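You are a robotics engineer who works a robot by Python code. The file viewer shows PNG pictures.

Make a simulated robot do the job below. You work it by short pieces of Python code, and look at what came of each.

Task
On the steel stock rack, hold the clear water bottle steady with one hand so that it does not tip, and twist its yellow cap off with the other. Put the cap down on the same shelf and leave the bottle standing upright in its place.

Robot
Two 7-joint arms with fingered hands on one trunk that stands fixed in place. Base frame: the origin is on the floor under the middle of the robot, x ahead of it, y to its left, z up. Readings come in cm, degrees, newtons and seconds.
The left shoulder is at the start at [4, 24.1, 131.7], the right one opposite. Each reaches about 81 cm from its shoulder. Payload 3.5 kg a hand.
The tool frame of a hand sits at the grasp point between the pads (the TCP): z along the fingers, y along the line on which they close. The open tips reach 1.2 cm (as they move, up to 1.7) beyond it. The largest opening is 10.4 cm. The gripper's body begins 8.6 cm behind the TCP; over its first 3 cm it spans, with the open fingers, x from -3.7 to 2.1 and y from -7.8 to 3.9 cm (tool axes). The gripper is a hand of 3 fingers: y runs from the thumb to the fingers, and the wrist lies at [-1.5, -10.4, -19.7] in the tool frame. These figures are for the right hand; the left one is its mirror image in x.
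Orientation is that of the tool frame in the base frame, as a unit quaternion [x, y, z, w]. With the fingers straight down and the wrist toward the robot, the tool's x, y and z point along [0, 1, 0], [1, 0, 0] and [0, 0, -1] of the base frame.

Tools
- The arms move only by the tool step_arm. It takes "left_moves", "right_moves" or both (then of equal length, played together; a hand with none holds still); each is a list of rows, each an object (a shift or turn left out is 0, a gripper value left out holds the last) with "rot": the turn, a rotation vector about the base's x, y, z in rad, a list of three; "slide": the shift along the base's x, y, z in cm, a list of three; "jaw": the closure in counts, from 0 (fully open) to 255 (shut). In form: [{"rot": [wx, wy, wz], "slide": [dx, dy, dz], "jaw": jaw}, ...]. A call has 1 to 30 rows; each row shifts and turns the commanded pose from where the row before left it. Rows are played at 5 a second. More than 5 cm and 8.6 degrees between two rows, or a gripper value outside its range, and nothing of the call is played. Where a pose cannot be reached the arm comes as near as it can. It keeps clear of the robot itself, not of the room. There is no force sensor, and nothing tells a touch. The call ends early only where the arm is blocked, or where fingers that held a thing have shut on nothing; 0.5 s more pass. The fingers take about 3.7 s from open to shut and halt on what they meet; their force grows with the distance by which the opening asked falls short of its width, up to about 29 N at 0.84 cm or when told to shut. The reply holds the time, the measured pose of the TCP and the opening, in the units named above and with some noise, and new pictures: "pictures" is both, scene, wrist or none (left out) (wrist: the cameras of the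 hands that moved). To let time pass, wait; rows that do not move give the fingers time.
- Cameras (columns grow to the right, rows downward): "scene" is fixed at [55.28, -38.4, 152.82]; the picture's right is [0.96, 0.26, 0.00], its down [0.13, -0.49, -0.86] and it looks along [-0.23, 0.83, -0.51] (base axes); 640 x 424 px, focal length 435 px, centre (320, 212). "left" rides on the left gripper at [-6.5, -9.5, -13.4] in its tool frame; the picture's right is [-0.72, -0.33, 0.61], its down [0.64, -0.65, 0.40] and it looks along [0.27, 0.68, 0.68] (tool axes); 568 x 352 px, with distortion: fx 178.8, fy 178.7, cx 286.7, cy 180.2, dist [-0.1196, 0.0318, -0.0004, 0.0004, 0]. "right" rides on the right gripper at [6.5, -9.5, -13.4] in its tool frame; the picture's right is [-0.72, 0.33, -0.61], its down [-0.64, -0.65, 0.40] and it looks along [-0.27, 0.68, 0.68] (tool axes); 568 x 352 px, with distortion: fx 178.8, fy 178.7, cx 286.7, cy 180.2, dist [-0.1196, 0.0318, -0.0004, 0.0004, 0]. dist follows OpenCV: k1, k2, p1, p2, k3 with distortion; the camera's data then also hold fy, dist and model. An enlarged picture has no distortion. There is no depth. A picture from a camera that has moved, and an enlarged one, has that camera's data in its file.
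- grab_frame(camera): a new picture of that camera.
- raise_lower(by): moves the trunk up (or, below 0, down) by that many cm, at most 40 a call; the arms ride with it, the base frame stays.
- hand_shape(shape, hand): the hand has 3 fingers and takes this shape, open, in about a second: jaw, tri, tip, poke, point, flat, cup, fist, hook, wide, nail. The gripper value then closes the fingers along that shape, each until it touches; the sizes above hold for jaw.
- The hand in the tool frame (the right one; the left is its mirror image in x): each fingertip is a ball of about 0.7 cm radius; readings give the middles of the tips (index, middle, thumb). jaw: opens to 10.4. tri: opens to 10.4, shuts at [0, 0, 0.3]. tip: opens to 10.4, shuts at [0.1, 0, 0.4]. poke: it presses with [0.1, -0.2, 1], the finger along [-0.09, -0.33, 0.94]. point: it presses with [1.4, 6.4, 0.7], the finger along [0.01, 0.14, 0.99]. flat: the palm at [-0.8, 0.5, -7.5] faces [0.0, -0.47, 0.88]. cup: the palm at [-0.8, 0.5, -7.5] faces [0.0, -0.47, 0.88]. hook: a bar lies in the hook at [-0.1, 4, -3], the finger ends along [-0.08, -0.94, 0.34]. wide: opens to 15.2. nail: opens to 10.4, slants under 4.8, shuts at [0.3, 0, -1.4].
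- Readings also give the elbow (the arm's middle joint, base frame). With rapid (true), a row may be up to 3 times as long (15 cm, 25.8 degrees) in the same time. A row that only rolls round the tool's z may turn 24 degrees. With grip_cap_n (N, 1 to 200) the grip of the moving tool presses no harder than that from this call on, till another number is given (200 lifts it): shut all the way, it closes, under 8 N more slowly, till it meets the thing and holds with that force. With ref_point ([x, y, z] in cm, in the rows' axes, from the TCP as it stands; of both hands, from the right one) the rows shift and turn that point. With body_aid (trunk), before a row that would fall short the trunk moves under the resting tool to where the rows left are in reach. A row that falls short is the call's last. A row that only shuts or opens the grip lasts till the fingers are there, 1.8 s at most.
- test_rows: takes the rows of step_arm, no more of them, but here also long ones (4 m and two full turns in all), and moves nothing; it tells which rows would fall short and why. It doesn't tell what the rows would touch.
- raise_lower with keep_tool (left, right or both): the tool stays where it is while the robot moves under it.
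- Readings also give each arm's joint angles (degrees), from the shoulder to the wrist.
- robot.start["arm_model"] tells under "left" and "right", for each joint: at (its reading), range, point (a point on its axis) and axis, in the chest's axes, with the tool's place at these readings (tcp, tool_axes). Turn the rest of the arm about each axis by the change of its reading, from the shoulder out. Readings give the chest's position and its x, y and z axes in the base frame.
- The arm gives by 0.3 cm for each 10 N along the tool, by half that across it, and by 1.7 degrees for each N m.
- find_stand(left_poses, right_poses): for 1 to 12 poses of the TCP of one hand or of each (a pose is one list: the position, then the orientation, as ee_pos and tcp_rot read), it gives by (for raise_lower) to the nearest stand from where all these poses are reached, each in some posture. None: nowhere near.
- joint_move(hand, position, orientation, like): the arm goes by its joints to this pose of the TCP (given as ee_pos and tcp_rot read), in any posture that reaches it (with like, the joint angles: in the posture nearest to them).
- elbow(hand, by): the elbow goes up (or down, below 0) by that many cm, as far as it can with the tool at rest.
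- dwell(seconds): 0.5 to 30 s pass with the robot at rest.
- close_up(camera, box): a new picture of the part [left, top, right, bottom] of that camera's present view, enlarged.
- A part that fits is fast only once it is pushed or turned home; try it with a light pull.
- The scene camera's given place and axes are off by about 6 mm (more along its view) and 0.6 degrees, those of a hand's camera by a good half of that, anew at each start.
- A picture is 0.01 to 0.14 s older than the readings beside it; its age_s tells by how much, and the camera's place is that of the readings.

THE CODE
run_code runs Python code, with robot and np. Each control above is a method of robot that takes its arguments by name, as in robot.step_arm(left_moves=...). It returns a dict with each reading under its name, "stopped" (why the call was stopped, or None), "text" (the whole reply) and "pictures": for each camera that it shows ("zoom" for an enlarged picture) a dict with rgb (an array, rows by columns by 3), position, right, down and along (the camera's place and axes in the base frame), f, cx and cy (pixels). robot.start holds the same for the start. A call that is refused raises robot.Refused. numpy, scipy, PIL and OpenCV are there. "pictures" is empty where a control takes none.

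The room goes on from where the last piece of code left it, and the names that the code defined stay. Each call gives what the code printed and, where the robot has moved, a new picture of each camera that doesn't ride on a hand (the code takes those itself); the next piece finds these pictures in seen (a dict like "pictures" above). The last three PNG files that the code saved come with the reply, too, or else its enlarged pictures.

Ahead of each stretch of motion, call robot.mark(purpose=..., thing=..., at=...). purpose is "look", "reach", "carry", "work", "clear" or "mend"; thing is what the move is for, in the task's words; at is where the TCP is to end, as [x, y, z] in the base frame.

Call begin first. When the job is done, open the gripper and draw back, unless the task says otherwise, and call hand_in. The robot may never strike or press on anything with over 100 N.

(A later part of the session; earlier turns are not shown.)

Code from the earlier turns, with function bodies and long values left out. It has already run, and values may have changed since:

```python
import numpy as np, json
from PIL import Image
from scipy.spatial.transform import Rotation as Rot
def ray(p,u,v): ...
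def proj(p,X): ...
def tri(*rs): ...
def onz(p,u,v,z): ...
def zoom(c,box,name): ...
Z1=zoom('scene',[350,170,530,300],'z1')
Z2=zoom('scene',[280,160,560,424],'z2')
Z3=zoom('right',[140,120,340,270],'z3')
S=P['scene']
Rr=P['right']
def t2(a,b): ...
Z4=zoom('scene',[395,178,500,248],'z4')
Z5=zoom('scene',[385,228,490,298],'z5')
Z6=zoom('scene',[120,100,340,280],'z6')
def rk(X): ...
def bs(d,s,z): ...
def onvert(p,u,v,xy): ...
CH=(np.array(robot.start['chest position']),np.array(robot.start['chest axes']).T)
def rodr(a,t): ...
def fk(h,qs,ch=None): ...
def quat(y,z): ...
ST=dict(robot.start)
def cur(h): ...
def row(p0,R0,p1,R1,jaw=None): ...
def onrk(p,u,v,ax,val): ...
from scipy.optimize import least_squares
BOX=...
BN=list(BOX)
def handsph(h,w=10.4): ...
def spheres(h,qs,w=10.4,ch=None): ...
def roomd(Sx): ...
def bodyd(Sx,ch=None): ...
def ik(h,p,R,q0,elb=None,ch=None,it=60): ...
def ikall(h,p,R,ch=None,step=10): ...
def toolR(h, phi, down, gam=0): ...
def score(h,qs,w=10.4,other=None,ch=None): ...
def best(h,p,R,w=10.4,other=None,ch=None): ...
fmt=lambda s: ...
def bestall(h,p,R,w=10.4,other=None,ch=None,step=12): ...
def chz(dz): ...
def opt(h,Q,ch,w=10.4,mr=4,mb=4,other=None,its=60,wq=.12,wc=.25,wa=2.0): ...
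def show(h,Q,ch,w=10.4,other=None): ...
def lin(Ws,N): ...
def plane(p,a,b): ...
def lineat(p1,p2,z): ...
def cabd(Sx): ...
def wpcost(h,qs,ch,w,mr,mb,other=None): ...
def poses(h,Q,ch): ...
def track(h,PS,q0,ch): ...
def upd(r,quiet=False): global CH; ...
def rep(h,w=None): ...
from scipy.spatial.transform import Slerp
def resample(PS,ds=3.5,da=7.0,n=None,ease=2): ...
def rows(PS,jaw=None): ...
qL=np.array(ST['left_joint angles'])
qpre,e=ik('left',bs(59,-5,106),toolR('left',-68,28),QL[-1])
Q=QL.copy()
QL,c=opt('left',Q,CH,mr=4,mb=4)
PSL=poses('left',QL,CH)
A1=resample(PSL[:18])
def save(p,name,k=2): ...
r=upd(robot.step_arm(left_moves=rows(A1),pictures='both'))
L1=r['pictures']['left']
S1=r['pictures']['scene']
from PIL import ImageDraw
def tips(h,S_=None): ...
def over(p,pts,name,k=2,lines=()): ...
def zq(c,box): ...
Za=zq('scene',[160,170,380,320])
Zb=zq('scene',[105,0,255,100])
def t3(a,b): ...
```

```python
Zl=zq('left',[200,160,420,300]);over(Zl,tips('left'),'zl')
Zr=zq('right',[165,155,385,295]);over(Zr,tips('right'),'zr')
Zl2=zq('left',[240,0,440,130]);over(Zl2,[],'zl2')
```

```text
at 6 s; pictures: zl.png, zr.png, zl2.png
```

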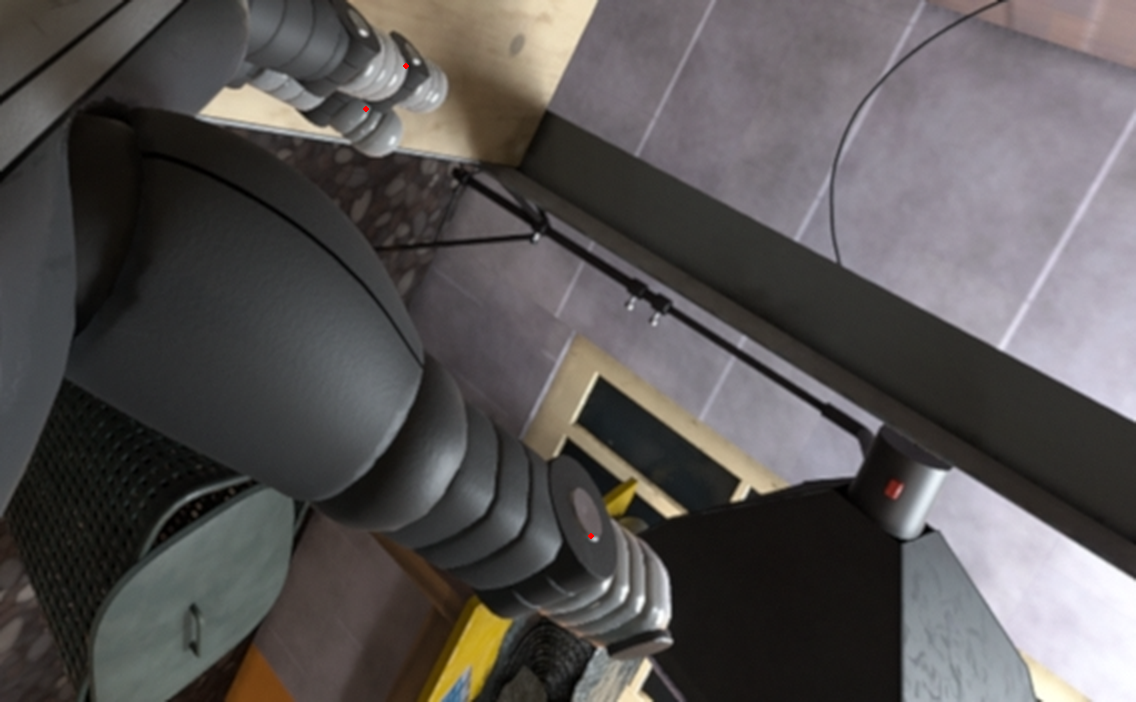

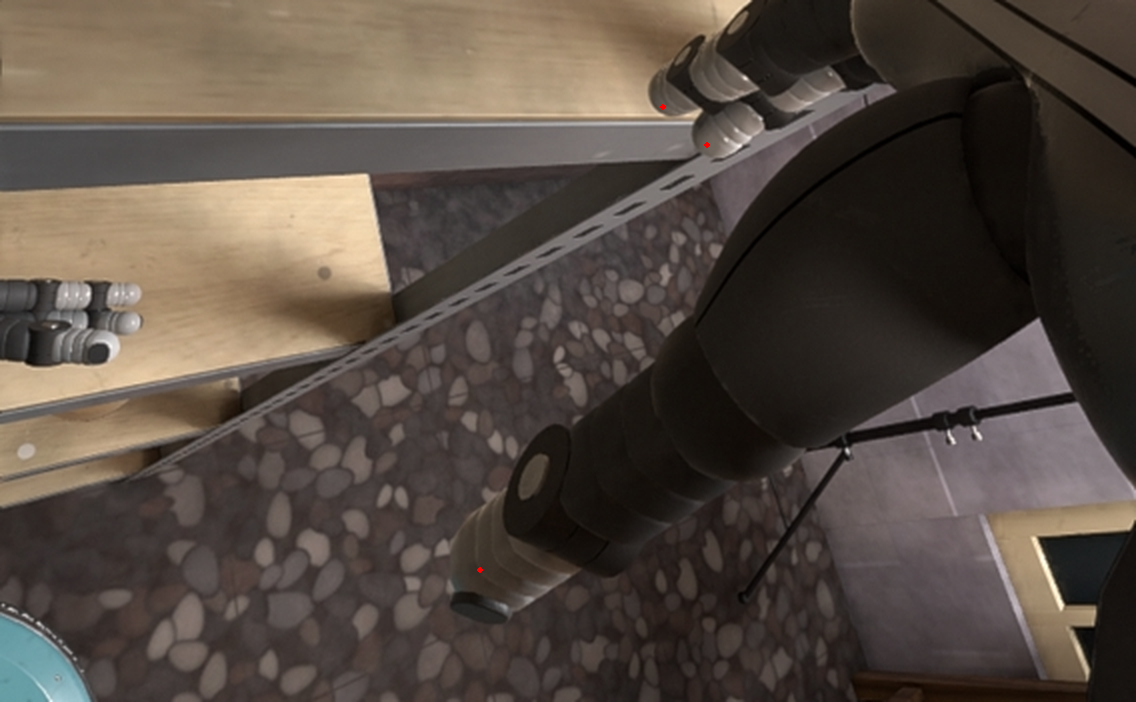

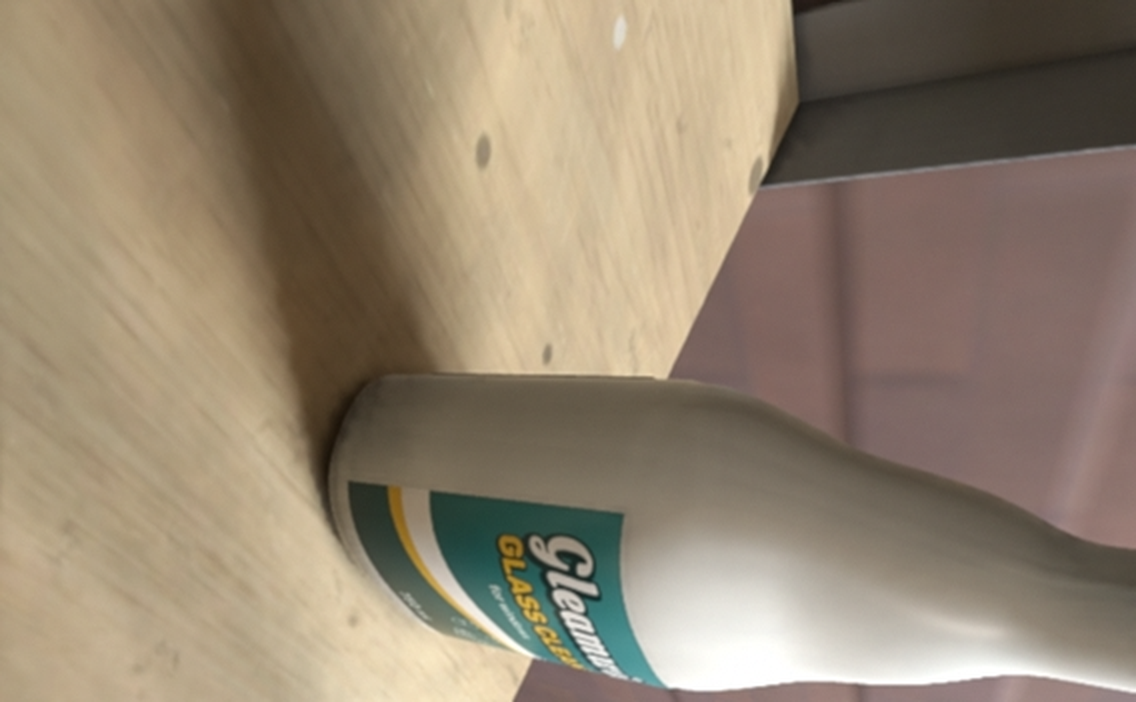

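```python
CAL={'scene':np.zeros(6),'left':np.zeros(6),'right':np.zeros(6)}
def cc(p,c,x=None):
    x=CAL[c] if x is None else x;M=np.c_[p['right'],p['down'],p['along']];M2=M@Rot.from_rotvec(np.radians(x[3:])).as_matrix()
    o=dict(p);o.update(position=p['position']+M@x[:3],right=M2[:,0],down=M2[:,1],along=M2[:,2]);return o
TL,TR=tips('left'),tips('right')
KN=[('scene',Za,(704,745),TL[0]),('scene',Za,(660,779),TL[1]),('scene',Za,(484,459),TL[2]),('scene',Zb,(193,380),TR[2]),('scene',Zb,(998,463),TR[1]),
('left',Zl,(423,88),TL[0]),('left',Zl,(379,133),TL[1]),('left',Zl,(619,595),TL[2]),
('right',Zr,(673,92),TR[0]),('right',Zr,(717,133),TR[1]),('right',Zr,(500,563),TR[2]),('right',Zr,(130,294),TL[0]),('right',Zr,(130,322),TL[1]),('right',Zr,(103,345),TL[2])]
FE={'k1':[('left',Zl,(517,43)),('right',Zr,(324,273)),('right',Z3,(538,398))],
'wd':[('left',Zl2,(619,33)),('scene',Z1,(622,838))],'k2':[('left',Zl2,(755,174)),('scene',Z2,(926,534))],'k3':[('left',Zl2,(547,354)),('scene',Z2,(638,530))],
'ud':[('scene',Zb,(686,499)),('right',Rr,(337,147))],'l1':[('left',Zl,(632,303)),('right',Zr,(951,440))],'l2':[('left',Zl,(538,235)),('right',Zr,(847,456))]}
ONS=['k1','wd','k2','k3']
def bundle(verbose=True):
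    global ZS
    names=list(FE);X0=[tri(*[ray(cc(p,c),u/2,v/2) for c,p,(u,v) in FE[n]])[0] for n in names];cs=list(CAL)
    def res(x):
        C={c:x[6*i:6*i+6] for i,c in enumerate(cs)};r=[]
        def ob(c,p,uv,X):
            pc=cc(p,c,C[c]);dd=(X-pc['position'])@pc['along'];return (proj(pc,X)[0]-np.array(uv)/2)/p['f']*dd/np.hypot(.07,.0015*dd)
        for c,p,uv,X in KN:r+=list(ob(c,p,uv,X))
        for i,n in enumerate(names):
            X=x[19+3*i:22+3*i]
            for c,p,uv in FE[n]:r+=list(ob(c,p,uv,X))
            if n in ONS:r.append((X[2]-x[18])/.05)
        r+=list(C['scene']/[.5,.5,.8,.5,.5,.5])+list(C['left']/.35)+list(C['right']/.35)
        return np.array(r)
    s=least_squares(res,np.r_[np.concatenate([CAL[c] for c in cs]),95,np.concatenate(X0)])
    for i,c in enumerate(cs):CAL[c]=s.x[6*i:6*i+6]
    ZS=s.x[18];out={n:s.x[19+3*i:22+3*i] for i,n in enumerate(names)}
    if verbose:print(CAL,'shelf',ZS,'\n',s.fun.round(1),'\n',{n:rk(v) for n,v in out.items()})
    return out
bundle()
B=onz(cc(Z5,'scene'),298,309,ZS+.3);print('bottle',B,rk(B),'top',onvert(cc(Z4,'scene'),331,57,B),'label',onvert(cc(Z5,'scene'),343,52,B),onvert(cc(Z5,'scene'),321,176,B))
L1c=cc(L1,'left')
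print('front edge',rk(onz(L1c,5,147,ZS)),rk(onz(L1c,130,166,ZS)),rk(onz(L1c,303,196,ZS)),'side',rk(onz(L1c,336,124,ZS)),'back post',rk(onz(cc(Zl2,'left'),399,52,ZS)),rk(onz(cc(Zl2,'left'),380,93,ZS)))
print('front post',rk(onz(cc(Zl,'left'),274,55,ZS)),rk(onz(cc(Zl,'left'),260,84,ZS)),rk(onz(cc(Zl,'left'),240,83,ZS)))
print('trigger',rk(tri(ray(cc(Za,'scene'),1170/2,320/2),ray(L1c,940/2,198/2))[0]))
print('nozzle',[onrk(cc(Za,'scene'),1138/2,v/2,0,47.8) for v in (100,140)])
```

```text
{'scene': array([ 0.21,  1.99, -1.3 ,  1.73,  0.93,  1.77]), 'left': array([-0.34, -0.4 ,  0.66,  0.59, -0.29, -0.2 ]), 'right': array([-0.26,  0.97,  1.1 ,  0.73, -0.8 , -0.37])} shelf 93.96611286884625 
 [ -1.1   1.7  -1.3   1.9  -2.3   2.8   0.    7.8  -5.1   3.7  -0.2   0.2   0.4  -0.2   1.    0.2   4.4  -4.6   5.1  -4.7  -1.7  -1.2  -1.3  -0.6
  -1.6   0.   -2.9   0.6  -2.4  -1.3   0.6   0.3   1.4  -0.5   0.9   0.2  -0.1  -0.2   0.3  -0.    0.5   1.2   0.3  -3.4  -1.1  -0.4  -0.1   0.3
   0.2   0.2   9.8 -15.2  -4.1  11.2   1.2  -1.   -0.3   1.5  -0.2   0.2   0.1  -0.3   0.4   4.   -1.6   3.5   1.9   3.5  -1.   -1.1   1.9   1.7
  -0.8  -0.6  -0.7   2.8   3.1   2.1  -2.3  -1.1] 
 {'k1': array([ 36.4 , -29.33,  94.01]), 'wd': array([ 65.51, -22.  ,  93.96]), 'k2': array([ 71.69, -34.26,  93.91]), 'k3': array([ 57.44, -25.69,  93.98]), 'ud': array([ 28.92,  -5.7 , 143.18]), 'l1': array([  -1.99, -151.85,   63.64]), 'l2': array([  -1.46, -152.22,   38.92])}
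bottle [61.16 36.73 94.27] [ 69.22 -17.28  94.27] top [ 61.71  36.69 115.85] label [ 61.48  36.71 104.93] [61.32 36.72 99.94]
front edge [29.99  3.92 93.97] [30.16 -2.22 93.97] [ 30.4  -35.15  93.97] side [ 48.61 -34.65  93.97] back post [ 75.26 -34.73  93.97] [ 71.78 -34.85  93.97]
front post [ 33.83 -35.15  93.97] [ 30.47 -35.14  93.97] [ 30.21 -31.51  93.97]
trigger [ 49.07 -18.68 114.67]
nozzle [array([ 47.8 , -18.49, 121.95]), array([ 47.8 , -18.54, 120.73])]
at 6 s; pictures: none, as the robot has not moved
```

```python
FE['ud']=[('scene',S,(555,154)),('right',Rr,(337,147))]
bundle()
B=onz(cc(Z5,'scene'),298,309,ZS+.3);print('bottle',B,rk(B),'top',onvert(cc(Z4,'scene'),331,57,B),'label',onvert(cc(Z5,'scene'),343,52,B),onvert(cc(Z5,'scene'),321,176,B))
L1c=cc(L1,'left')
print('front edge',rk(onz(L1c,5,147,ZS)),rk(onz(L1c,130,166,ZS)),rk(onz(L1c,303,196,ZS)),'side',rk(onz(L1c,336,124,ZS)),'back post',rk(onz(cc(Zl2,'left'),399,52,ZS)),rk(onz(cc(Zl2,'left'),380,93,ZS)))
print('front post',rk(onz(cc(Zl,'left'),274,55,ZS)),rk(onz(cc(Zl,'left'),260,84,ZS)),rk(onz(cc(Zl,'left'),240,83,ZS)))
print('trigger',rk(tri(ray(cc(Za,'scene'),1170/2,320/2),ray(L1c,940/2,198/2))[0]))
print('nozzle',[onrk(cc(Za,'scene'),1138/2,v/2,0,47.8) for v in (100,140)])
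Sc=cc(S,'scene');Rc=cc(Rr,'right')
print('spray base',[rk(onz(cc(Zl2,'left'),u/2,v/2,ZS)) for u,v in [(330,480),(375,380),(380,590)]],[rk(onz(Rc,u/2,v/2,ZS)) for u,v in [(376,355),(405,361),(433,355)]])
print('parcel',rk(tri(ray(cc(Za,'scene'),612/2,454/2),ray(Rc,87,200))[0]),onrk(cc(Z6,'scene'),480,282,1,7))
print('beam',onrk(cc(Z3,'right'),100,70,0,30.2),onrk(cc(Z3,'right'),100,122,0,30.2),onrk(Sc,703/2,377/2,1,-34.9),'wall',rk(onz(cc(Z3,'right'),300,166,0)))
```

```text
{'scene': array([ 0.15, -0.24,  0.37, -0.2 ,  0.45,  0.26]), 'left': array([-0.25, -0.65,  0.51, -0.11, -0.49,  0.12]), 'right': array([-0.2 ,  0.29,  0.13, -0.03, -0.31, -0.04])} shelf 94.41326154391041 
 [ 0.6 -0.1  0.  -0.  -0.2  0.1  0.6 -0.4 -0.6 -0.2 -0.4  0.3  0.4 -0.3  0.2 -0.7  0.7  1.1  0.6  0.3 -1.2 -1.6 -0.3 -0.2 -0.3  0.1 -0.   1.6 -0.6
  0.3 -0.3 -0.1  0.5 -0.6  0.  -0.3 -0.   0.3 -0.   0.1  0.7  0.1 -0.5  0.2 -0.3 -0.2 -0.   0.2  0.1  0.1 -0.2  0.4  0.1 -0.3  0.6 -0.5 -0.1  0.7
 -0.9  0.8  0.2 -1.1  0.3 -0.5  0.5 -0.4  0.9  0.5 -0.7 -1.9  1.5 -0.3 -1.4  0.3 -0.6  0.8  0.4 -0.1 -0.9 -0.1] 
 {'k1': array([ 36.16, -29.24,  94.42]), 'wd': array([ 64.78, -21.76,  94.42]), 'k2': array([ 70.75, -33.82,  94.4 ]), 'k3': array([ 56.95, -25.42,  94.42]), 'ud': array([ 39.62,  -6.65, 137.03]), 'l1': array([  -4.93, -154.49,   63.12]), 'l2': array([  -4.51, -154.94,   37.86])}
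bottle [60.28 35.93 94.71] [ 68.03 -17.22  94.71] top [ 60.21  35.93 116.08] label [ 60.29  35.93 105.31] [ 60.28  35.93 100.36]
front edge [30.37  4.02 94.41] [30.46 -2.01 94.41] [ 30.24 -34.51  94.41] side [ 48.17 -34.15  94.41] back post [ 74.23 -34.43  94.41] [ 70.84 -34.52  94.41]
front post [ 33.63 -34.54  94.41] [ 30.31 -34.5   94.41] [ 30.1  -30.91  94.41]
trigger [ 48.6  -18.   114.64]
nozzle [array([ 47.8 , -16.9 , 121.23]), array([ 47.8 , -16.99, 120.02])]
spray base [array([ 47.56, -17.86,  94.41]), array([ 50.78, -17.94,  94.41]), array([ 46.17, -22.22,  94.41])] [array([ 47.36, -17.76,  94.41]), array([ 46.27, -22.25,  94.41]), array([ 47.38, -27.24,  94.41])]
parcel [40.16  5.19 98.14] [ 49.21   7.   102.05]
beam [ 30.2   -5.52 137.28] [ 30.2   -5.75 133.21] [ 33.97 -34.9  132.95] wall [ 74.27 -87.33   0.  ]
at 6 s; pictures: none, as the robot has not moved
```

```python
BOX.update(mid=[(30.2,74.3),(-34.6,80),(90,94.4)],post=[(30,33.8),(-34.9,-30.9),(0,200)],wall=[(74.3,90),(-200,200),(0,250)],p1=[(36,58),(4.8,38),(94,102.4)],
  spray=[(46.2,52),(-27.8,-17.2),(94,108)],sprayh=[(47,50.5),(-27,-16.6),(108,122.3)],beam=[(30.2,33),(-35,80),(133,137.2)])
BL=np.array([[a[0] for a in BOX[k]] for k in BN]);BH=np.array([[a[1] for a in BOX[k]] for k in BN])
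def spheres(h,qs,w=10.4,ch=None):
    p,R,pts,ax=fk(h,qs,ch)
    A=[(*pts[2],5.0),(*(pts[2]*2+pts[3])/3,4.7),(*(pts[2]+2*pts[3])/3,4.7),(*pts[3],5.0),(*(pts[3]+pts[4])/2,4.5),(*pts[4],4.2),(*(2*pts[4]+pts[5])/3,3.7),(*(pts[4]+2*pts[5])/3,3.7),(*pts[5],4.2)]
    L=handsph(h,w);H=np.c_[L[:,:3]@R.T+p,L[:,3]]
    return np.r_[np.array(A),H]
def jawof(w): return int(round(np.clip((10.4-w)/10.4*255,0,255)))
qL=np.array(ST['left_joint angles'])
DN=20
qpre,e=ik('left',bs(62.8,-9.3,104),toolR('left',-61,DN),[-10,14,7,115,0,-40,105])
Q,c=opt('left',lin([qL,qpre],12),CH,w=9,mr=3.5,mb=4)
PS=poses('left',Q,CH);PS[0]=cur('left');A2=resample(PS);print(len(A2))
show('left',track('left',A2,qL,CH),CH,9)
print(robot.test_rows(left_moves=rows(A2+[(bs(68,-17.2,103.6),Rot.from_matrix(toolR('left',-56,DN)))]))['text'])
for nm,p,phi in [('pre',(62.8,-9.3,104),-61),('pick',(68,-17.2,103.6),-56)]:
    sol=sorted([x for x in ikall('left',bs(*p),toolR('left',phi,DN),None,8) if x[1]<80 and abs(x[2])<100 and abs(x[4])<100],key=lambda x:x[1])
    print(nm,' '.join('%d:%.1f/%.0f/%d'%(x[1],s['arm'],s['body'],s['lim']) for x in sol for s in [score('left',x,8.6)] if s['body']>-1))
```

```text
15
0 [-36  13   2 132  62 -41  98] tcp [ 32.  -12.9 106.9] wr [ 31.   9. 112.] el [ 13.  31. 113.] room 5.0 (9, 'p1') body 8.2 oth 99.0
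1 [-35  13   2 131  60 -41  98] tcp [ 32.9 -12.9 106.8] wr [ 31.   9. 112.] el [ 13.  31. 113.] room 4.7 (9, 'p1') body 8.0 oth 99.0
2 [-34  13   3 131  57 -41  98] tcp [ 34.6 -12.9 106.4] wr [ 32.   9. 112.] el [ 14.  30. 112.] room 4.2 (9, 'p1') body 7.7 oth 99.0
3 [-32  12   5 130  51 -41  98] tcp [ 37.1 -12.9 105.9] wr [ 33.   8. 112.] el [ 14.  29. 112.] room 3.7 (9, 'p1') body 7.2 oth 99.0
4 [-30  10   6 129  45 -40  98] tcp [ 39.5 -12.7 105.5] wr [ 34.   8. 112.] el [ 14.  28. 111.] room 3.5 (9, 'p1') body 6.6 oth 99.0
5 [-27   9   7 128  39 -40  97] tcp [ 42.1 -12.5 105.2] wr [ 35.   7. 112.] el [ 14.  27. 110.] room 3.5 (16, 'spray') body 6.0 oth 99.0
6 [-25   8   8 126  33 -40  96] tcp [ 44.6 -12.3 104.9] wr [ 36.   7. 112.] el [ 15.  26. 110.] room 3.5 (9, 'p1') body 5.4 oth 99.0
7 [-22   6  10 124  27 -39  95] tcp [ 47.2 -11.9 104.7] wr [ 37.   6. 112.] el [ 15.  24. 109.] room 3.6 (9, 'p1') body 4.7 oth 99.0
8 [-20   5  11 122  22 -38  94] tcp [ 49.7 -11.5 104.6] wr [ 38.   6. 112.] el [ 16.  23. 109.] room 3.6 (18, 'sprayh') body 4.1 oth 99.0
9 [-17   3  12 120  16 -37  93] tcp [ 52.3 -11.1 104.5] wr [ 39.   5. 112.] el [ 16.  21. 108.] room 3.4 (18, 'sprayh') body 3.6 oth 99.0
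10 [-14   2  13 118  10 -35  91] tcp [ 54.9 -10.7 104.5] wr [ 40.   5. 111.] el [ 17.  20. 108.] room 3.7 (9, 'p1') body 3.0 oth 99.0
11 [-11   1  15 114   3 -33  90] tcp [ 57.5 -10.2 104.5] wr [ 41.   4. 111.] el [ 17.  18. 108.] room 3.4 (7, 'p1') body 2.5 oth 99.0
12 [ -7  -1  17 110  -3 -30  88] tcp [ 60.1  -9.7 104.4] wr [ 43.   3. 110.] el [ 18.  16. 107.] room 2.9 (7, 'p1') body 1.9 oth 99.0
13 [ -4  -1  18 107  -7 -27  87] tcp [ 61.9  -9.4 104.1] wr [ 44.   3. 110.] el [ 19.  15. 107.] room 2.2 (6, 'p1') body 1.7 oth 99.0
14 [ -3  -2  19 105  -9 -26  87] tcp [ 62.8  -9.3 104. ] wr [ 44.   2. 109.] el [ 19.  15. 107.] room 1.8 (6, 'p1') body 1.6 oth 99.0
every row is in reach
left fingertips at the last pose, as now bent (base frame): [[61.8, 41.7, 104.2], [61.3, 41.8, 102.6], [59.2, 30.2, 103.6]]
pre -6:2.1/-1/16 0:1.8/2/22 4:1.5/4/28 10:1.5/6/34 17:1.8/9/39 23:2.0/11/36 29:2.3/13/27 35:3.2/15/19 41:2.4/16/12 46:1.5/18/5 62:-2.5/22/4 62:-3.6/22/10
pick -12:4.6/-0/11 -7:3.0/1/16 -2:1.7/2/21 2:0.7/4/26 8:0.5/6/31 13:0.7/8/35 18:1.3/9/28 23:2.0/11/22 28:2.1/13/16 32:1.3/14/11 36:0.6/16/5 46:-1.9/20/2 47:-2.4/20/7
at 6 s; pictures: scene
```

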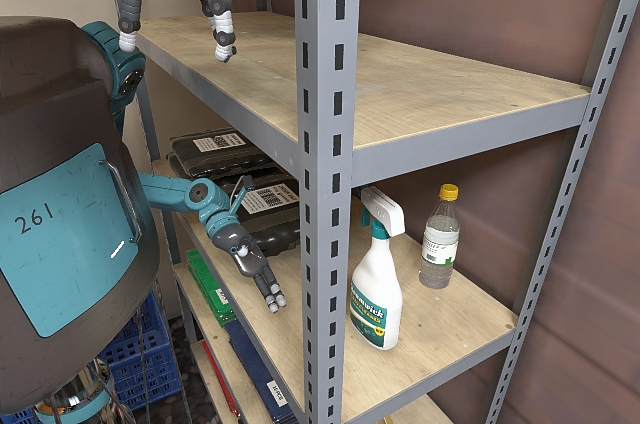

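```python
DN=22
qpre,e=ik('left',bs(62.8,-9.3,104.8),toolR('left',-60,DN),[-10,14,7,115,0,-40,105])
Q,c=opt('left',lin([qL,qpre],12),CH,w=9,mr=3.5,mb=4)
PS=poses('left',Q,CH);PS[0]=cur('left');A2=resample(PS)
robot.mark(purpose='reach',thing='clear water bottle',at=[60.3,35.9,104.2])
r=upd(robot.step_arm(left_moves=rows(A2,jawof(8.8)),pictures='both'));rep('left')
L2=r['pictures']['left'];S2=r['pictures']['scene'];ST2=dict(ST)
def circ(c,rad,z): t=np.linspace(0,2*np.pi,40);return np.c_[c[0]+rad*np.cos(t),c[1]+rad*np.sin(t),np.full(40,z)]
over(cc(L2,'left'),tips('left'),'left',lines=[circ(B,3.25,100.36),circ(B,3.25,105.3),circ(B,1.63,116.1)]);over(cc(S2,'scene'),tips('left'),'scene')
```

```text
time_s: 9.6
left_ee_pos: [50.92, 37.9, 105.06]
left_tcp_rot: [0.109, 0.82, -0.073, 0.557]
left_width: 8.78
left_shape: jaw
left_fingertips: [[-0.62, 5.09, 0.41], [1.11, 5.08, 0.38], [0.07, -5.0, 0.34]]
left_joint angles: [-5.5, 12.7, 6.4, 107.3, -24.2, -35.3, 115.5]
left_elbow: [2.13, 30.86, 108.4]
right_ee_pos: [27.89, 5.46, 144.28]
right_tcp_rot: [0.706, 0.708, 0.001, 0.0]
right_width: 10.39
right_shape: jaw
right_fingertips: [[0.52, 5.74, 0.34], [-1.16, 5.89, 0.42], [0.04, -5.86, 0.16]]
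right_joint angles: [131.1, 1.0, -68.4, 102.1, -82.9, 110.5, -77.2]
right_elbow: [25.86, -21.89, 157.7]
left joints allow a turn about the tool's z of: [310.0, -150.0]
trunk travel left (down, up): [-47.3, 28.1]
chest position: [1.14, -0.06, 137.9]
chest axes: [[0.9995, 0.0, -0.0308], [0.0, 1.0, 0.0], [0.0308, 0.0, 0.9995]]
left rack [ 62.81  -9.21 105.06] q [ -5.5  12.7   6.4 107.3 -24.2 -35.3 115.5] w 8.78 elbow [ 23.33  20.32 108.4 ] {'room': 2.5, 'what': (6, 'p1'), 'arm': 2.5, 'body': 7.1, 'other': 99.0, 'lim': 36.0}
at 10 s; pictures: scene, left.png, scene.png
```

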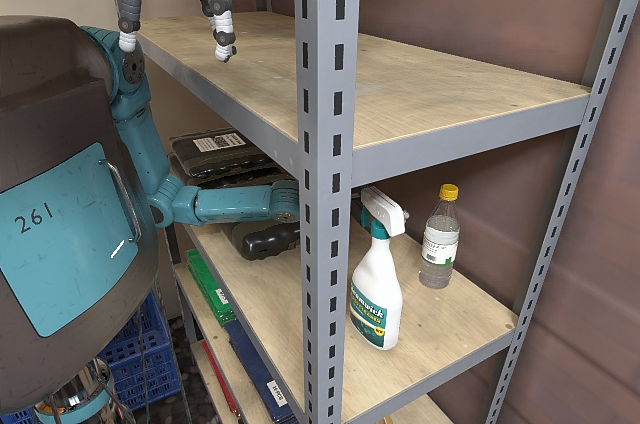

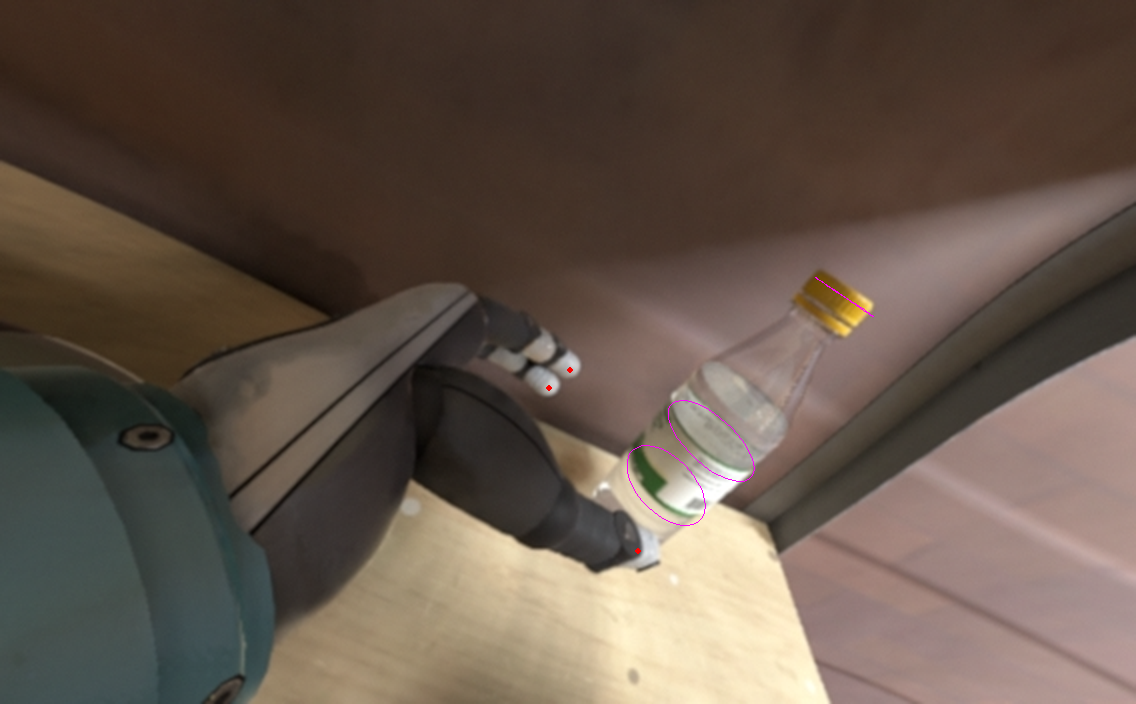

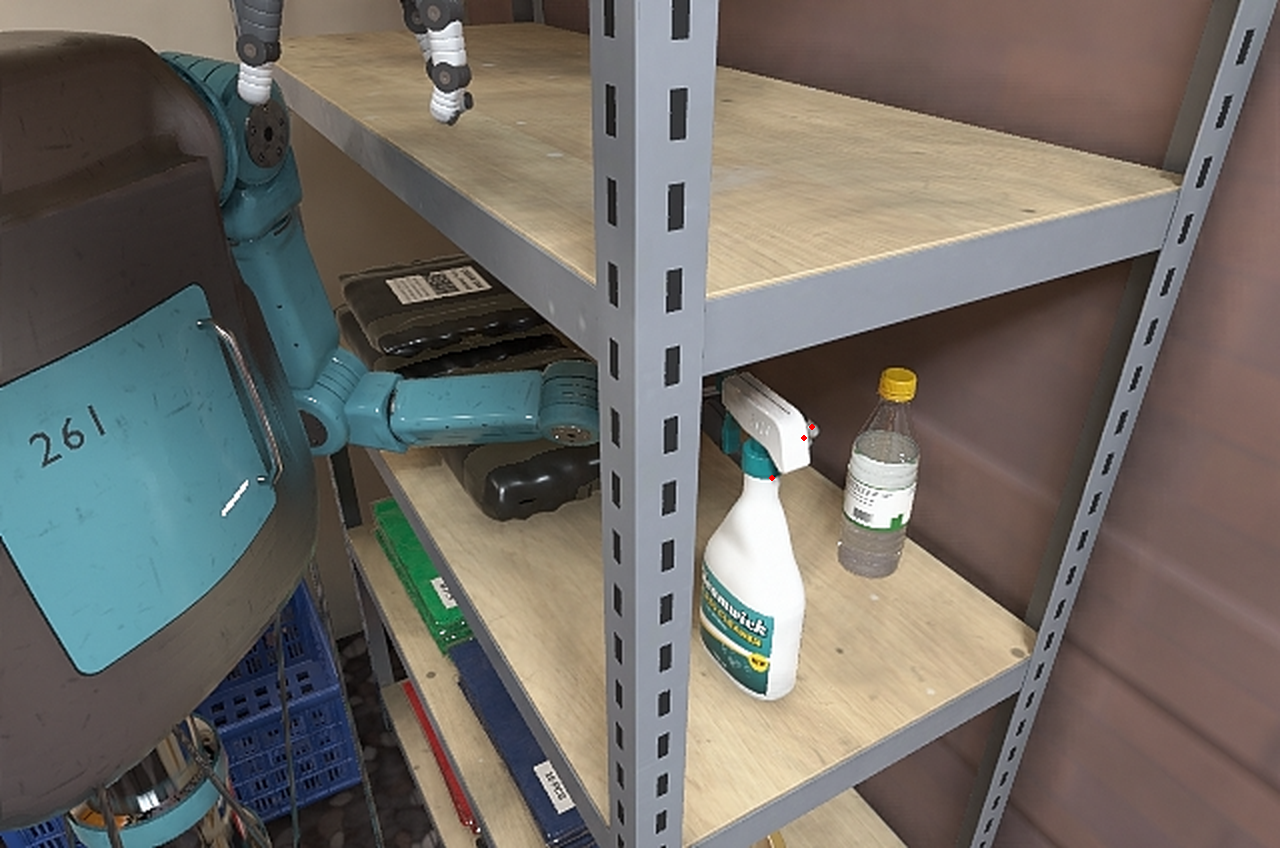

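```python
Zc=zq('left',[370,115,470,185]);over(cc(Zc,'left'),[],'zc',lines=[circ(B,1.63,116.1)])
Zd=zq('left',[190,165,460,350]);over(cc(Zd,'left'),tips('left'),'zd',lines=[circ(B,3.25,100.36),circ(B,3.25,105.3)])
Ze=zq('scene',[380,175,490,250]);over(cc(Ze,'scene'),tips('left'),'ze',lines=[circ(B,1.63,116.1),circ(B,3.25,105.3)])
print(Zc['position'],Zd['position'],L2['position'])
```

```text
[ 38.81  31.36 116.06] [ 38.81  31.36 116.06] [ 38.81  31.36 116.06]
at 10 s; pictures: zc.png, zd.png, ze.png
```

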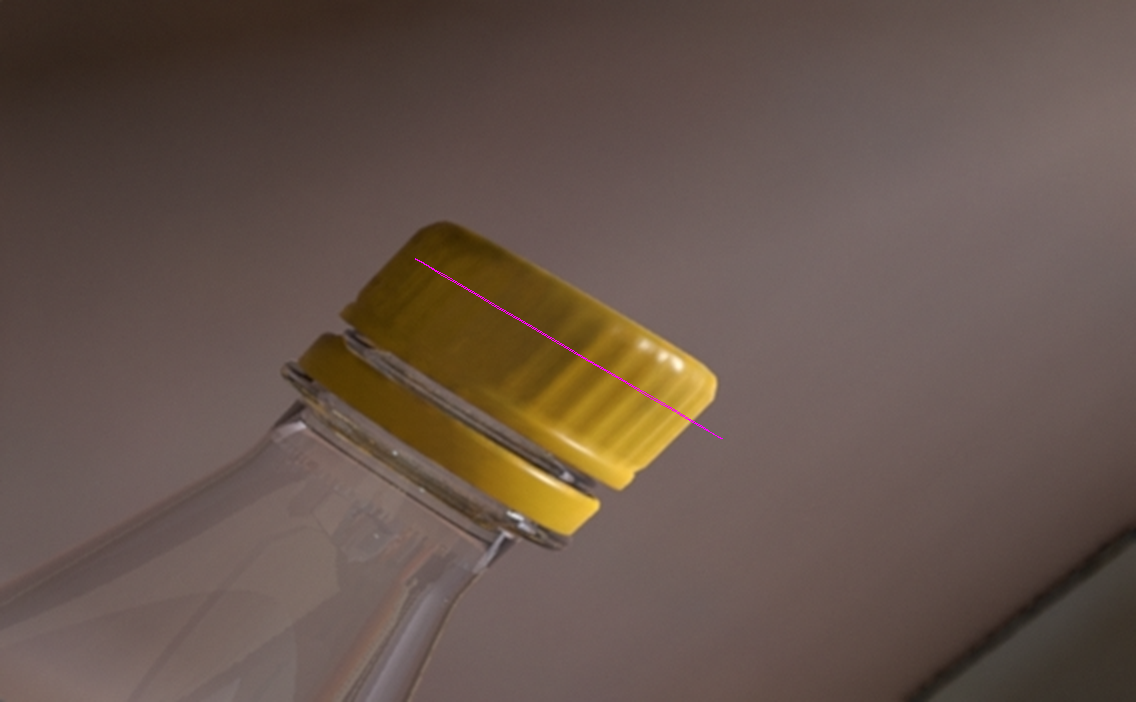

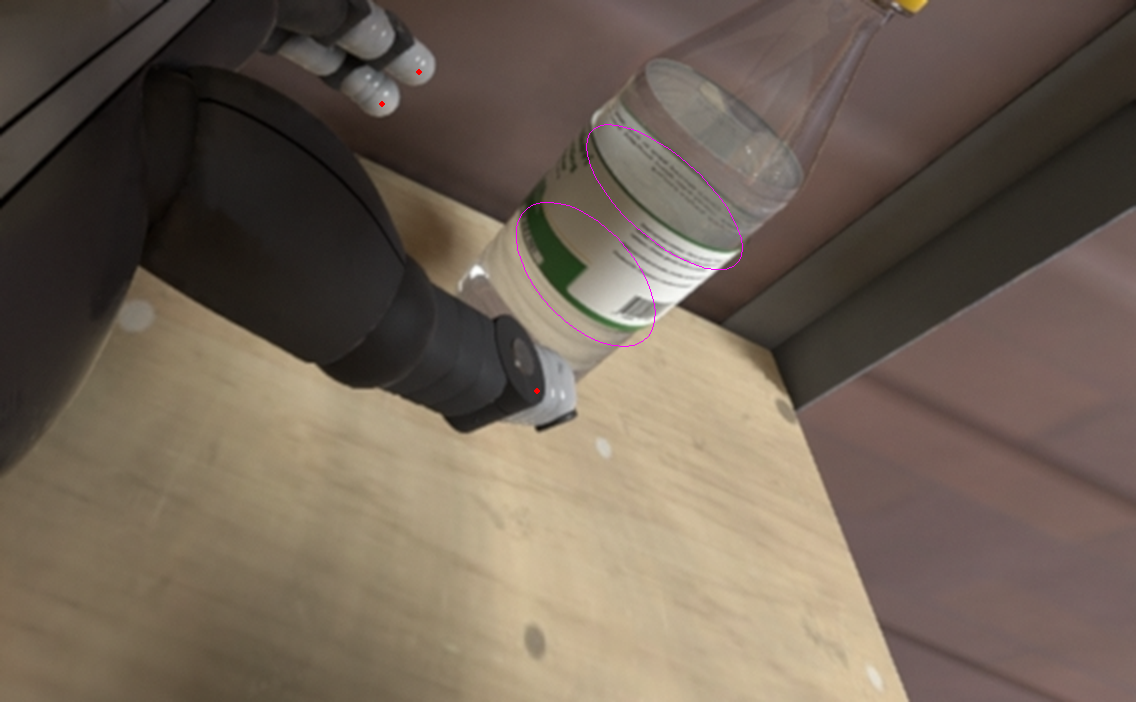

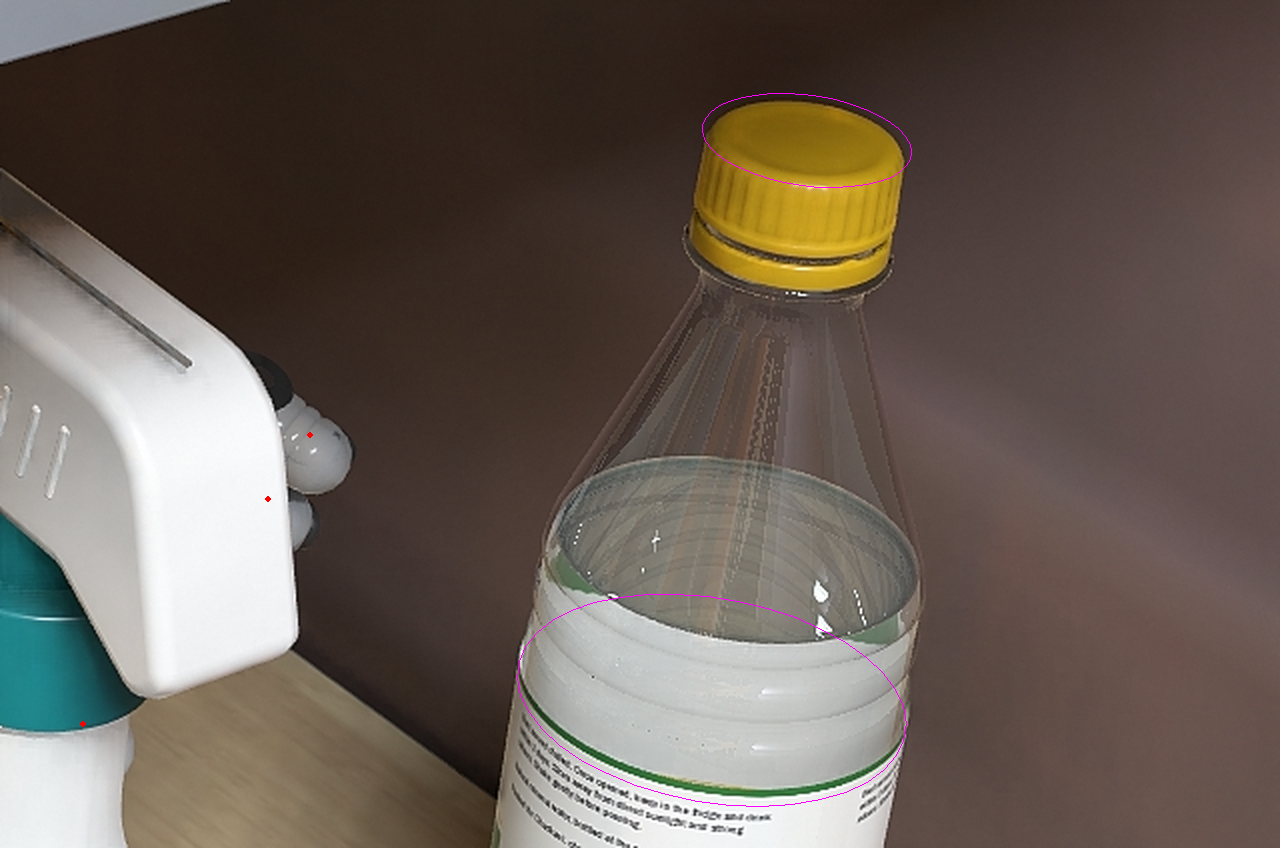

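```python
T2=tips('left')
KN+=[('left',Zd,(414,65),T2[0]),('left',Zd,(378,96),T2[1]),('scene',Ze,(312,455),T2[0])]
FE['wd'].append(('left',Zd,(603,447)));FE['k2'].append(('left',Zd,(785,410)));FE['k3'].append(('left',Zd,(534,641)))
FE['w2']=[('left',Zd,(874,678)),('scene',Z2,(784,597))];ONS.append('w2')
FE['cap']=[('left',Zc,(580,296)),('scene',Ze,(806,139))]
o=bundle();B=o['cap'].copy();print(B)
print('base',rk(onz(cc(Z5,'scene'),298,309,ZS+.3)))
Zcc=cc(Zc,'left')
for n,(u,v) in dict(capb=(482,401),ringt=(466,415),ringb=(436,447),fl=(422,461)).items():print(n,onvert(Zcc,u/2,v/2,B))
a=onvert(Zcc,385/2,268/2,B);b=onvert(Zcc,680/2,434/2,B);print('cap dia',np.linalg.norm((a-b)[:2]))
a=onvert(cc(Zd,'left'),560/2,163/2,B);b=onvert(cc(Zd,'left'),705/2,283/2,B);print('body dia',np.linalg.norm((a-b)[:2]),rk((a+b)/2))
a=onvert(cc(Ze,'scene'),512/2,730/2,B);b=onvert(cc(Ze,'scene'),899/2,780/2,B);print('body dia',np.linalg.norm((a-b)[:2]),rk((a+b)/2))
print('back edge',rk(onz(cc(Zd,'left'),500/2,221/2,ZS)),rk(onz(cc(Zd,'left'),700/2,317/2,ZS)))
```

```text
{'scene': array([ 0.7 ,  0.41,  0.49,  0.55, -0.11,  0.05]), 'left': array([ 0.56, -0.68, -0.86,  0.04, -2.37, -0.79]), 'right': array([-0.15,  0.1 ,  0.25, -0.63, -0.33,  0.59])} shelf 94.46014260006744 
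 [  1.3   2.5   0.7   2.5   0.5   1.8   2.   -0.1  -0.8  -0.6  -0.6   1.5   1.2  -0.3  -9.7 -10.    0.1   0.5   0.4  -0.6  -0.8  -0.3   0.6  -0.1
   0.8   0.2   0.9   2.3   1.3   3.8   2.2   3.    2.4   1.6   1.6   3.3  -1.4  -1.1  -1.   -1.5  -1.3   2.5   9.5   1.6   1.5  -9.6  -7.3   1.9
   7.4   5.7   0.6   1.8  -8.7   0.7   0.5 -12.4 -26.4 -12.3 -12.6  29.7  12.4  -5.3  -0.1   0.2   0.1  -0.1   0.8  -0.6  -0.2   0.9   0.2  -0.2
  -0.1   0.3  -5.4   2.1   3.7   5.    4.2  -0.2   1.8   0.1  -3.5   1.4   0.8   0.6   1.1  -0.2   0.1   1.6  -2.   -2.4   0.1  -6.8  -2.3  -0.4
   0.3   0.7  -1.8  -1.    1.7] 
 {'k1': array([ 36.09, -28.98,  94.39]), 'wd': array([ 64.95, -21.28,  94.56]), 'k2': array([ 70.93, -33.27,  94.49]), 'k3': array([ 57.55, -21.7 ,  94.19]), 'ud': array([ 39.37,  -6.87, 137.34]), 'l1': array([  -8.68, -163.08,   56.08]), 'l2': array([  -8.67, -164.04,   28.45]), 'w2': array([ 60.33, -33.35,  94.67]), 'cap': array([ 67.5 , -17.07, 117.22])}
[ 59.8   35.66 117.22]
base [ 68.37 -16.23  94.76]
capb [ 59.79  35.7  116.05]
ringt [ 59.79  35.71 115.85]
ringb [ 59.79  35.7  115.44]
fl [ 59.79  35.7  115.25]
cap dia 3.1347941615264143
body dia 6.457684625150384 [ 67.07 -16.84 104.31]
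body dia 6.415830174941779 [ 67.44 -17.21 104.97]
back edge [ 74.85 -16.32  94.46] [ 75.15 -29.84  94.46]
at 10 s; pictures: none, as the robot has not moved
```

```python
FE['k3'].pop();FE['k4']=[('left',Zd,(534,641)),('left',Zl2,(483,152))];ONS.append('k4')
o=bundle();B=o['cap'].copy();print(B)
print('base',rk(onz(cc(Z5,'scene'),298,309,ZS+.3)))
Zcc=cc(Zc,'left')
for n,(u,v) in dict(capb=(482,401),ringt=(466,415),ringb=(436,447),fl=(422,461)).items():print(n,onvert(Zcc,u/2,v/2,B))
a=onvert(Zcc,385/2,268/2,B);b=onvert(Zcc,680/2,434/2,B);print('cap dia',np.linalg.norm((a-b)[:2]))
a=onvert(cc(Zd,'left'),560/2,163/2,B);b=onvert(cc(Zd,'left'),705/2,283/2,B);print('body dia',np.linalg.norm((a-b)[:2]),rk((a+b)/2))
a=onvert(cc(Ze,'scene'),512/2,730/2,B);b=onvert(cc(Ze,'scene'),899/2,780/2,B);print('body dia',np.linalg.norm((a-b)[:2]),rk((a+b)/2))
print('back edge',rk(onz(cc(Zd,'left'),500/2,221/2,ZS)),rk(onz(cc(Zd,'left'),700/2,317/2,ZS)))
```

```text
{'scene': array([ 0.37, -0.18,  0.36, -0.07,  0.27, -0.03]), 'left': array([-0.29, -0.5 ,  0.44,  0.06, -0.15,  0.12]), 'right': array([-0.19,  0.36,  0.1 ,  0.2 , -0.35, -0.23])} shelf 94.67128506798733 
 [ 0.1  0.4 -0.5  0.5 -0.4  0.3  1.4 -0.5 -0.4 -0.  -1.4 -0.9 -0.6 -1.5 -0.4 -2.8  0.8  1.3  0.8  0.5 -1.4 -2.  -0.3 -0.  -0.4  0.4 -0.1  1.6  1.2
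  1.8  1.1  2.2  0.3 -0.9 -0.7  0.3 -0.3 -0.1  0.6 -0.7  0.1 -0.1 -0.4  0.1  0.   0.3  0.4 -0.   0.7 -0.6 -0.1  0.3  0.1  0.8 -0.2  0.  -0.  -0.1
  0.1  0.  -0.4  0.6  0.2 -0.4  0.5 -0.4 -0.1  0.6 -1.1  0.9  0.3 -1.3  0.1 -0.  -0.1 -0.  -0.  -0.1  0.6  0.  -1.2  0.2 -0.2 -0.4  0.1  0.1  0.7
 -0.4  0.4 -0.1  0.5 -0.1 -0.8 -1.4  1.2  0.2 -0.4  0.4 -0.6  1.   0.3  0.6 -1.  -0.7] 
 {'k1': array([ 36.2 , -29.14,  94.68]), 'wd': array([ 64.81, -21.66,  94.67]), 'k2': array([ 70.88, -33.71,  94.66]), 'k3': array([ 56.98, -25.36,  94.67]), 'ud': array([ 39.55,  -6.57, 137.07]), 'l1': array([  -3.92, -153.36,   64.18]), 'l2': array([  -3.45, -153.83,   39.17]), 'w2': array([ 60.53, -33.  ,  94.67]), 'cap': array([ 67.92, -17.12, 116.54]), 'k4': array([ 57.87, -18.15,  94.68])}
[ 60.14  35.92 116.54]
base [ 68.06 -17.1   94.97]
capb [ 60.14  35.91 115.3 ]
ringt [ 60.14  35.93 115.11]
ringb [ 60.14  35.91 114.7 ]
fl [ 60.14  35.92 114.51]
cap dia 3.1213116842657627
body dia 6.36535659154954 [ 67.52 -16.86 103.74]
body dia 6.467265076851512 [ 67.89 -17.3  104.49]
back edge [ 74.83 -16.43  94.67] [ 74.72 -29.53  94.67]
at 10 s; pictures: none, as the robot has not moved
```

```python
B0=B.copy()
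CMD={'left':(np.array([50.95,37.89,104.93]),A2[-1][1]),'right':cur('right')}
def TP(h,d,s,z,phi,dn,gam=0): return (bs(d,s,z),Rot.from_matrix(toolR(h,phi,dn,gam)))
def go(left=None,right=None,lj=None,rj=None,quiet=True,**kw):
    a={}
    if left is not None:a['left_moves']=rows(left,lj)
    if right is not None:a['right_moves']=rows(right,rj)
    r=upd(robot.step_arm(**a,**kw),quiet)
    if r['stopped']:print('STOPPED',r['text'])
    for h,x in(('left',left),('right',right)):
        if x is not None:
            CMD[h]=cur(h) if r['stopped'] else x[-1]
            p,R=cur(h);print(h,'err',p-x[-1][0],np.degrees((R*x[-1][1].inv()).as_rotvec()),'tips',ST[h+'_fingertips']);rep(h)
    return r
GR=TP('left',67.85,-17.08,104.0,-56,DN)
A3=resample([CMD['left'],GR],ds=2.2);n=len(A3)-1
robot.mark(purpose='reach',thing='clear water bottle',at=[float(v) for v in GR[0]])
r=go(left=A3+[GR],lj=[jawof(8.8)]*n+[255],grip_cap_n=16,pictures='both',quiet=False)
L3=r['pictures']['left'];ST3=dict(ST)
Zf=zq('left',[200,60,500,300]);over(cc(Zf,'left'),tips('left'),'left',lines=[circ(B,3.2,100.7),circ(B,3.2,105.7),circ(B,1.56,116.54)])
Zg=zq('scene',[350,175,530,300]);over(cc(Zg,'scene'),tips('left'),'scene',lines=[circ(B,3.2,100.7),circ(B,3.2,105.7),circ(B,1.56,116.54)])
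```

```text
time_s: 13.7
left_ee_pos: [60.21, 35.77, 104.18]
left_tcp_rot: [0.079, 0.824, -0.053, 0.559]
left_width: 5.41
left_shape: jaw
left_fingertips: [[-0.63, 3.29, 0.42], [1.14, 3.34, 0.38], [0.0, -3.6, 0.25]]
left_joint angles: [13.1, 12.3, -4.3, 86.7, -38.9, -39.6, 131.3]
left_elbow: [11.77, 30.42, 109.55]
right_ee_pos: [27.91, 5.46, 144.27]
right_tcp_rot: [0.706, 0.708, 0.001, 0.0]
right_width: 10.39
right_shape: jaw
right_fingertips: [[0.52, 5.74, 0.34], [-1.16, 5.89, 0.42], [0.04, -5.86, 0.16]]
right_joint angles: [131.1, 1.0, -68.4, 102.1, -82.9, 110.5, -77.3]
right_elbow: [25.86, -21.89, 157.7]
left joints allow a turn about the tool's z of: [50.0, -210.0]
trunk travel left (down, up): [-47.3, 28.1]
chest position: [1.16, -0.05, 137.87]
chest axes: [[0.9995, 0.0, -0.031], [0.0, 1.0, 0.0], [0.031, 0.0, 0.9995]]
left err [ 0.16 -0.13  0.18] [-0.   -0.31  0.08] tips [[-0.63, 3.29, 0.42], [1.14, 3.34, 0.38], [0.0, -3.6, 0.25]]
left rack [ 67.87 -17.28 104.18] q [ 13.1  12.3  -4.3  86.7 -38.9 -39.6 131.3] w 5.41 elbow [ 29.83  13.19 109.55] {'room': 1.2, 'what': (5, 'p1'), 'arm': 1.2, 'body': 7.3, 'other': 99.0, 'lim': 35.0}
at 14 s; pictures: scene, left.png, scene.png
```

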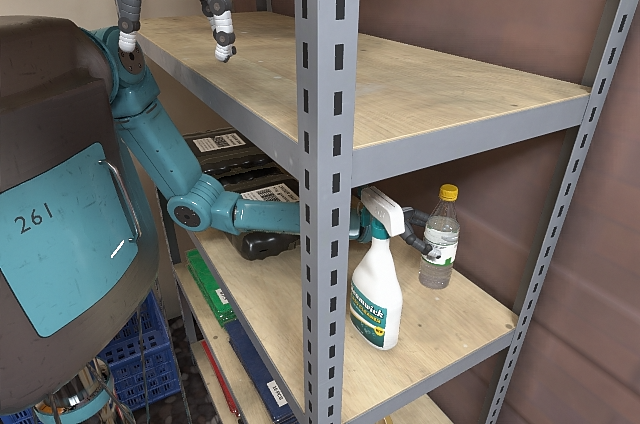

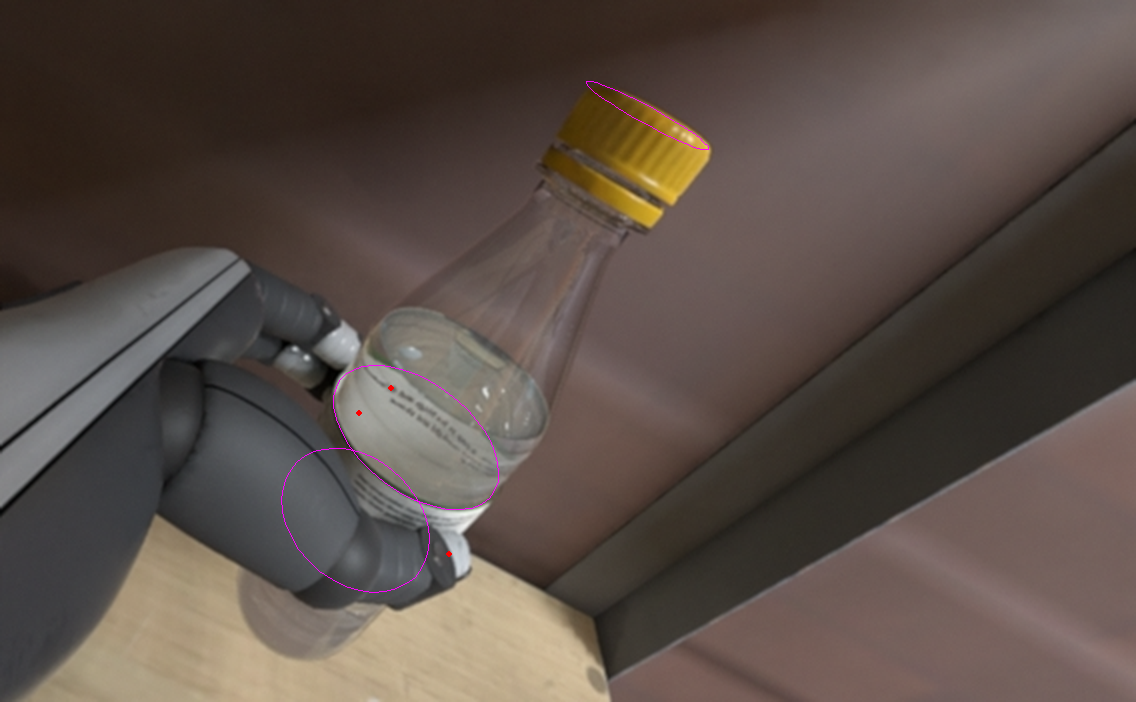

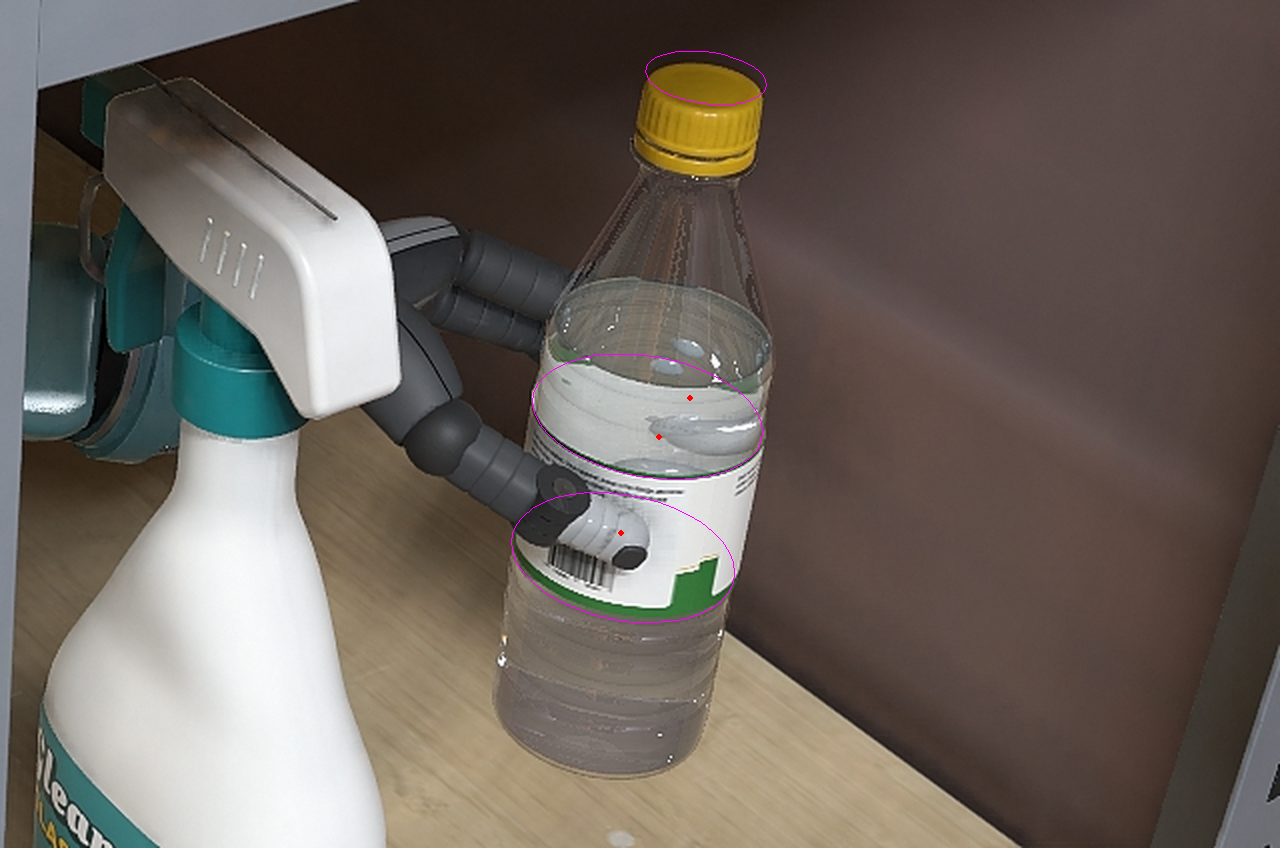

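```python
Zh=zq('scene',[385,222,490,292]);over(cc(Zh,'scene'),[],'scene')
Zi=zq('left',[270,190,390,280]);over(cc(Zi,'left'),tips('left'),'left')
p,R=cur('left');print(R.inv().apply(np.r_[B[:2],p[2]]-p),[np.linalg.norm((t-B)[:2]) for t in tips('left')])
```

```text
[ 0.04  0.14 -0.09] [np.float64(3.2358568415288875), np.float64(3.205589374392113), np.float64(3.7504710971697315)]
at 14 s; pictures: scene.png, left.png
```

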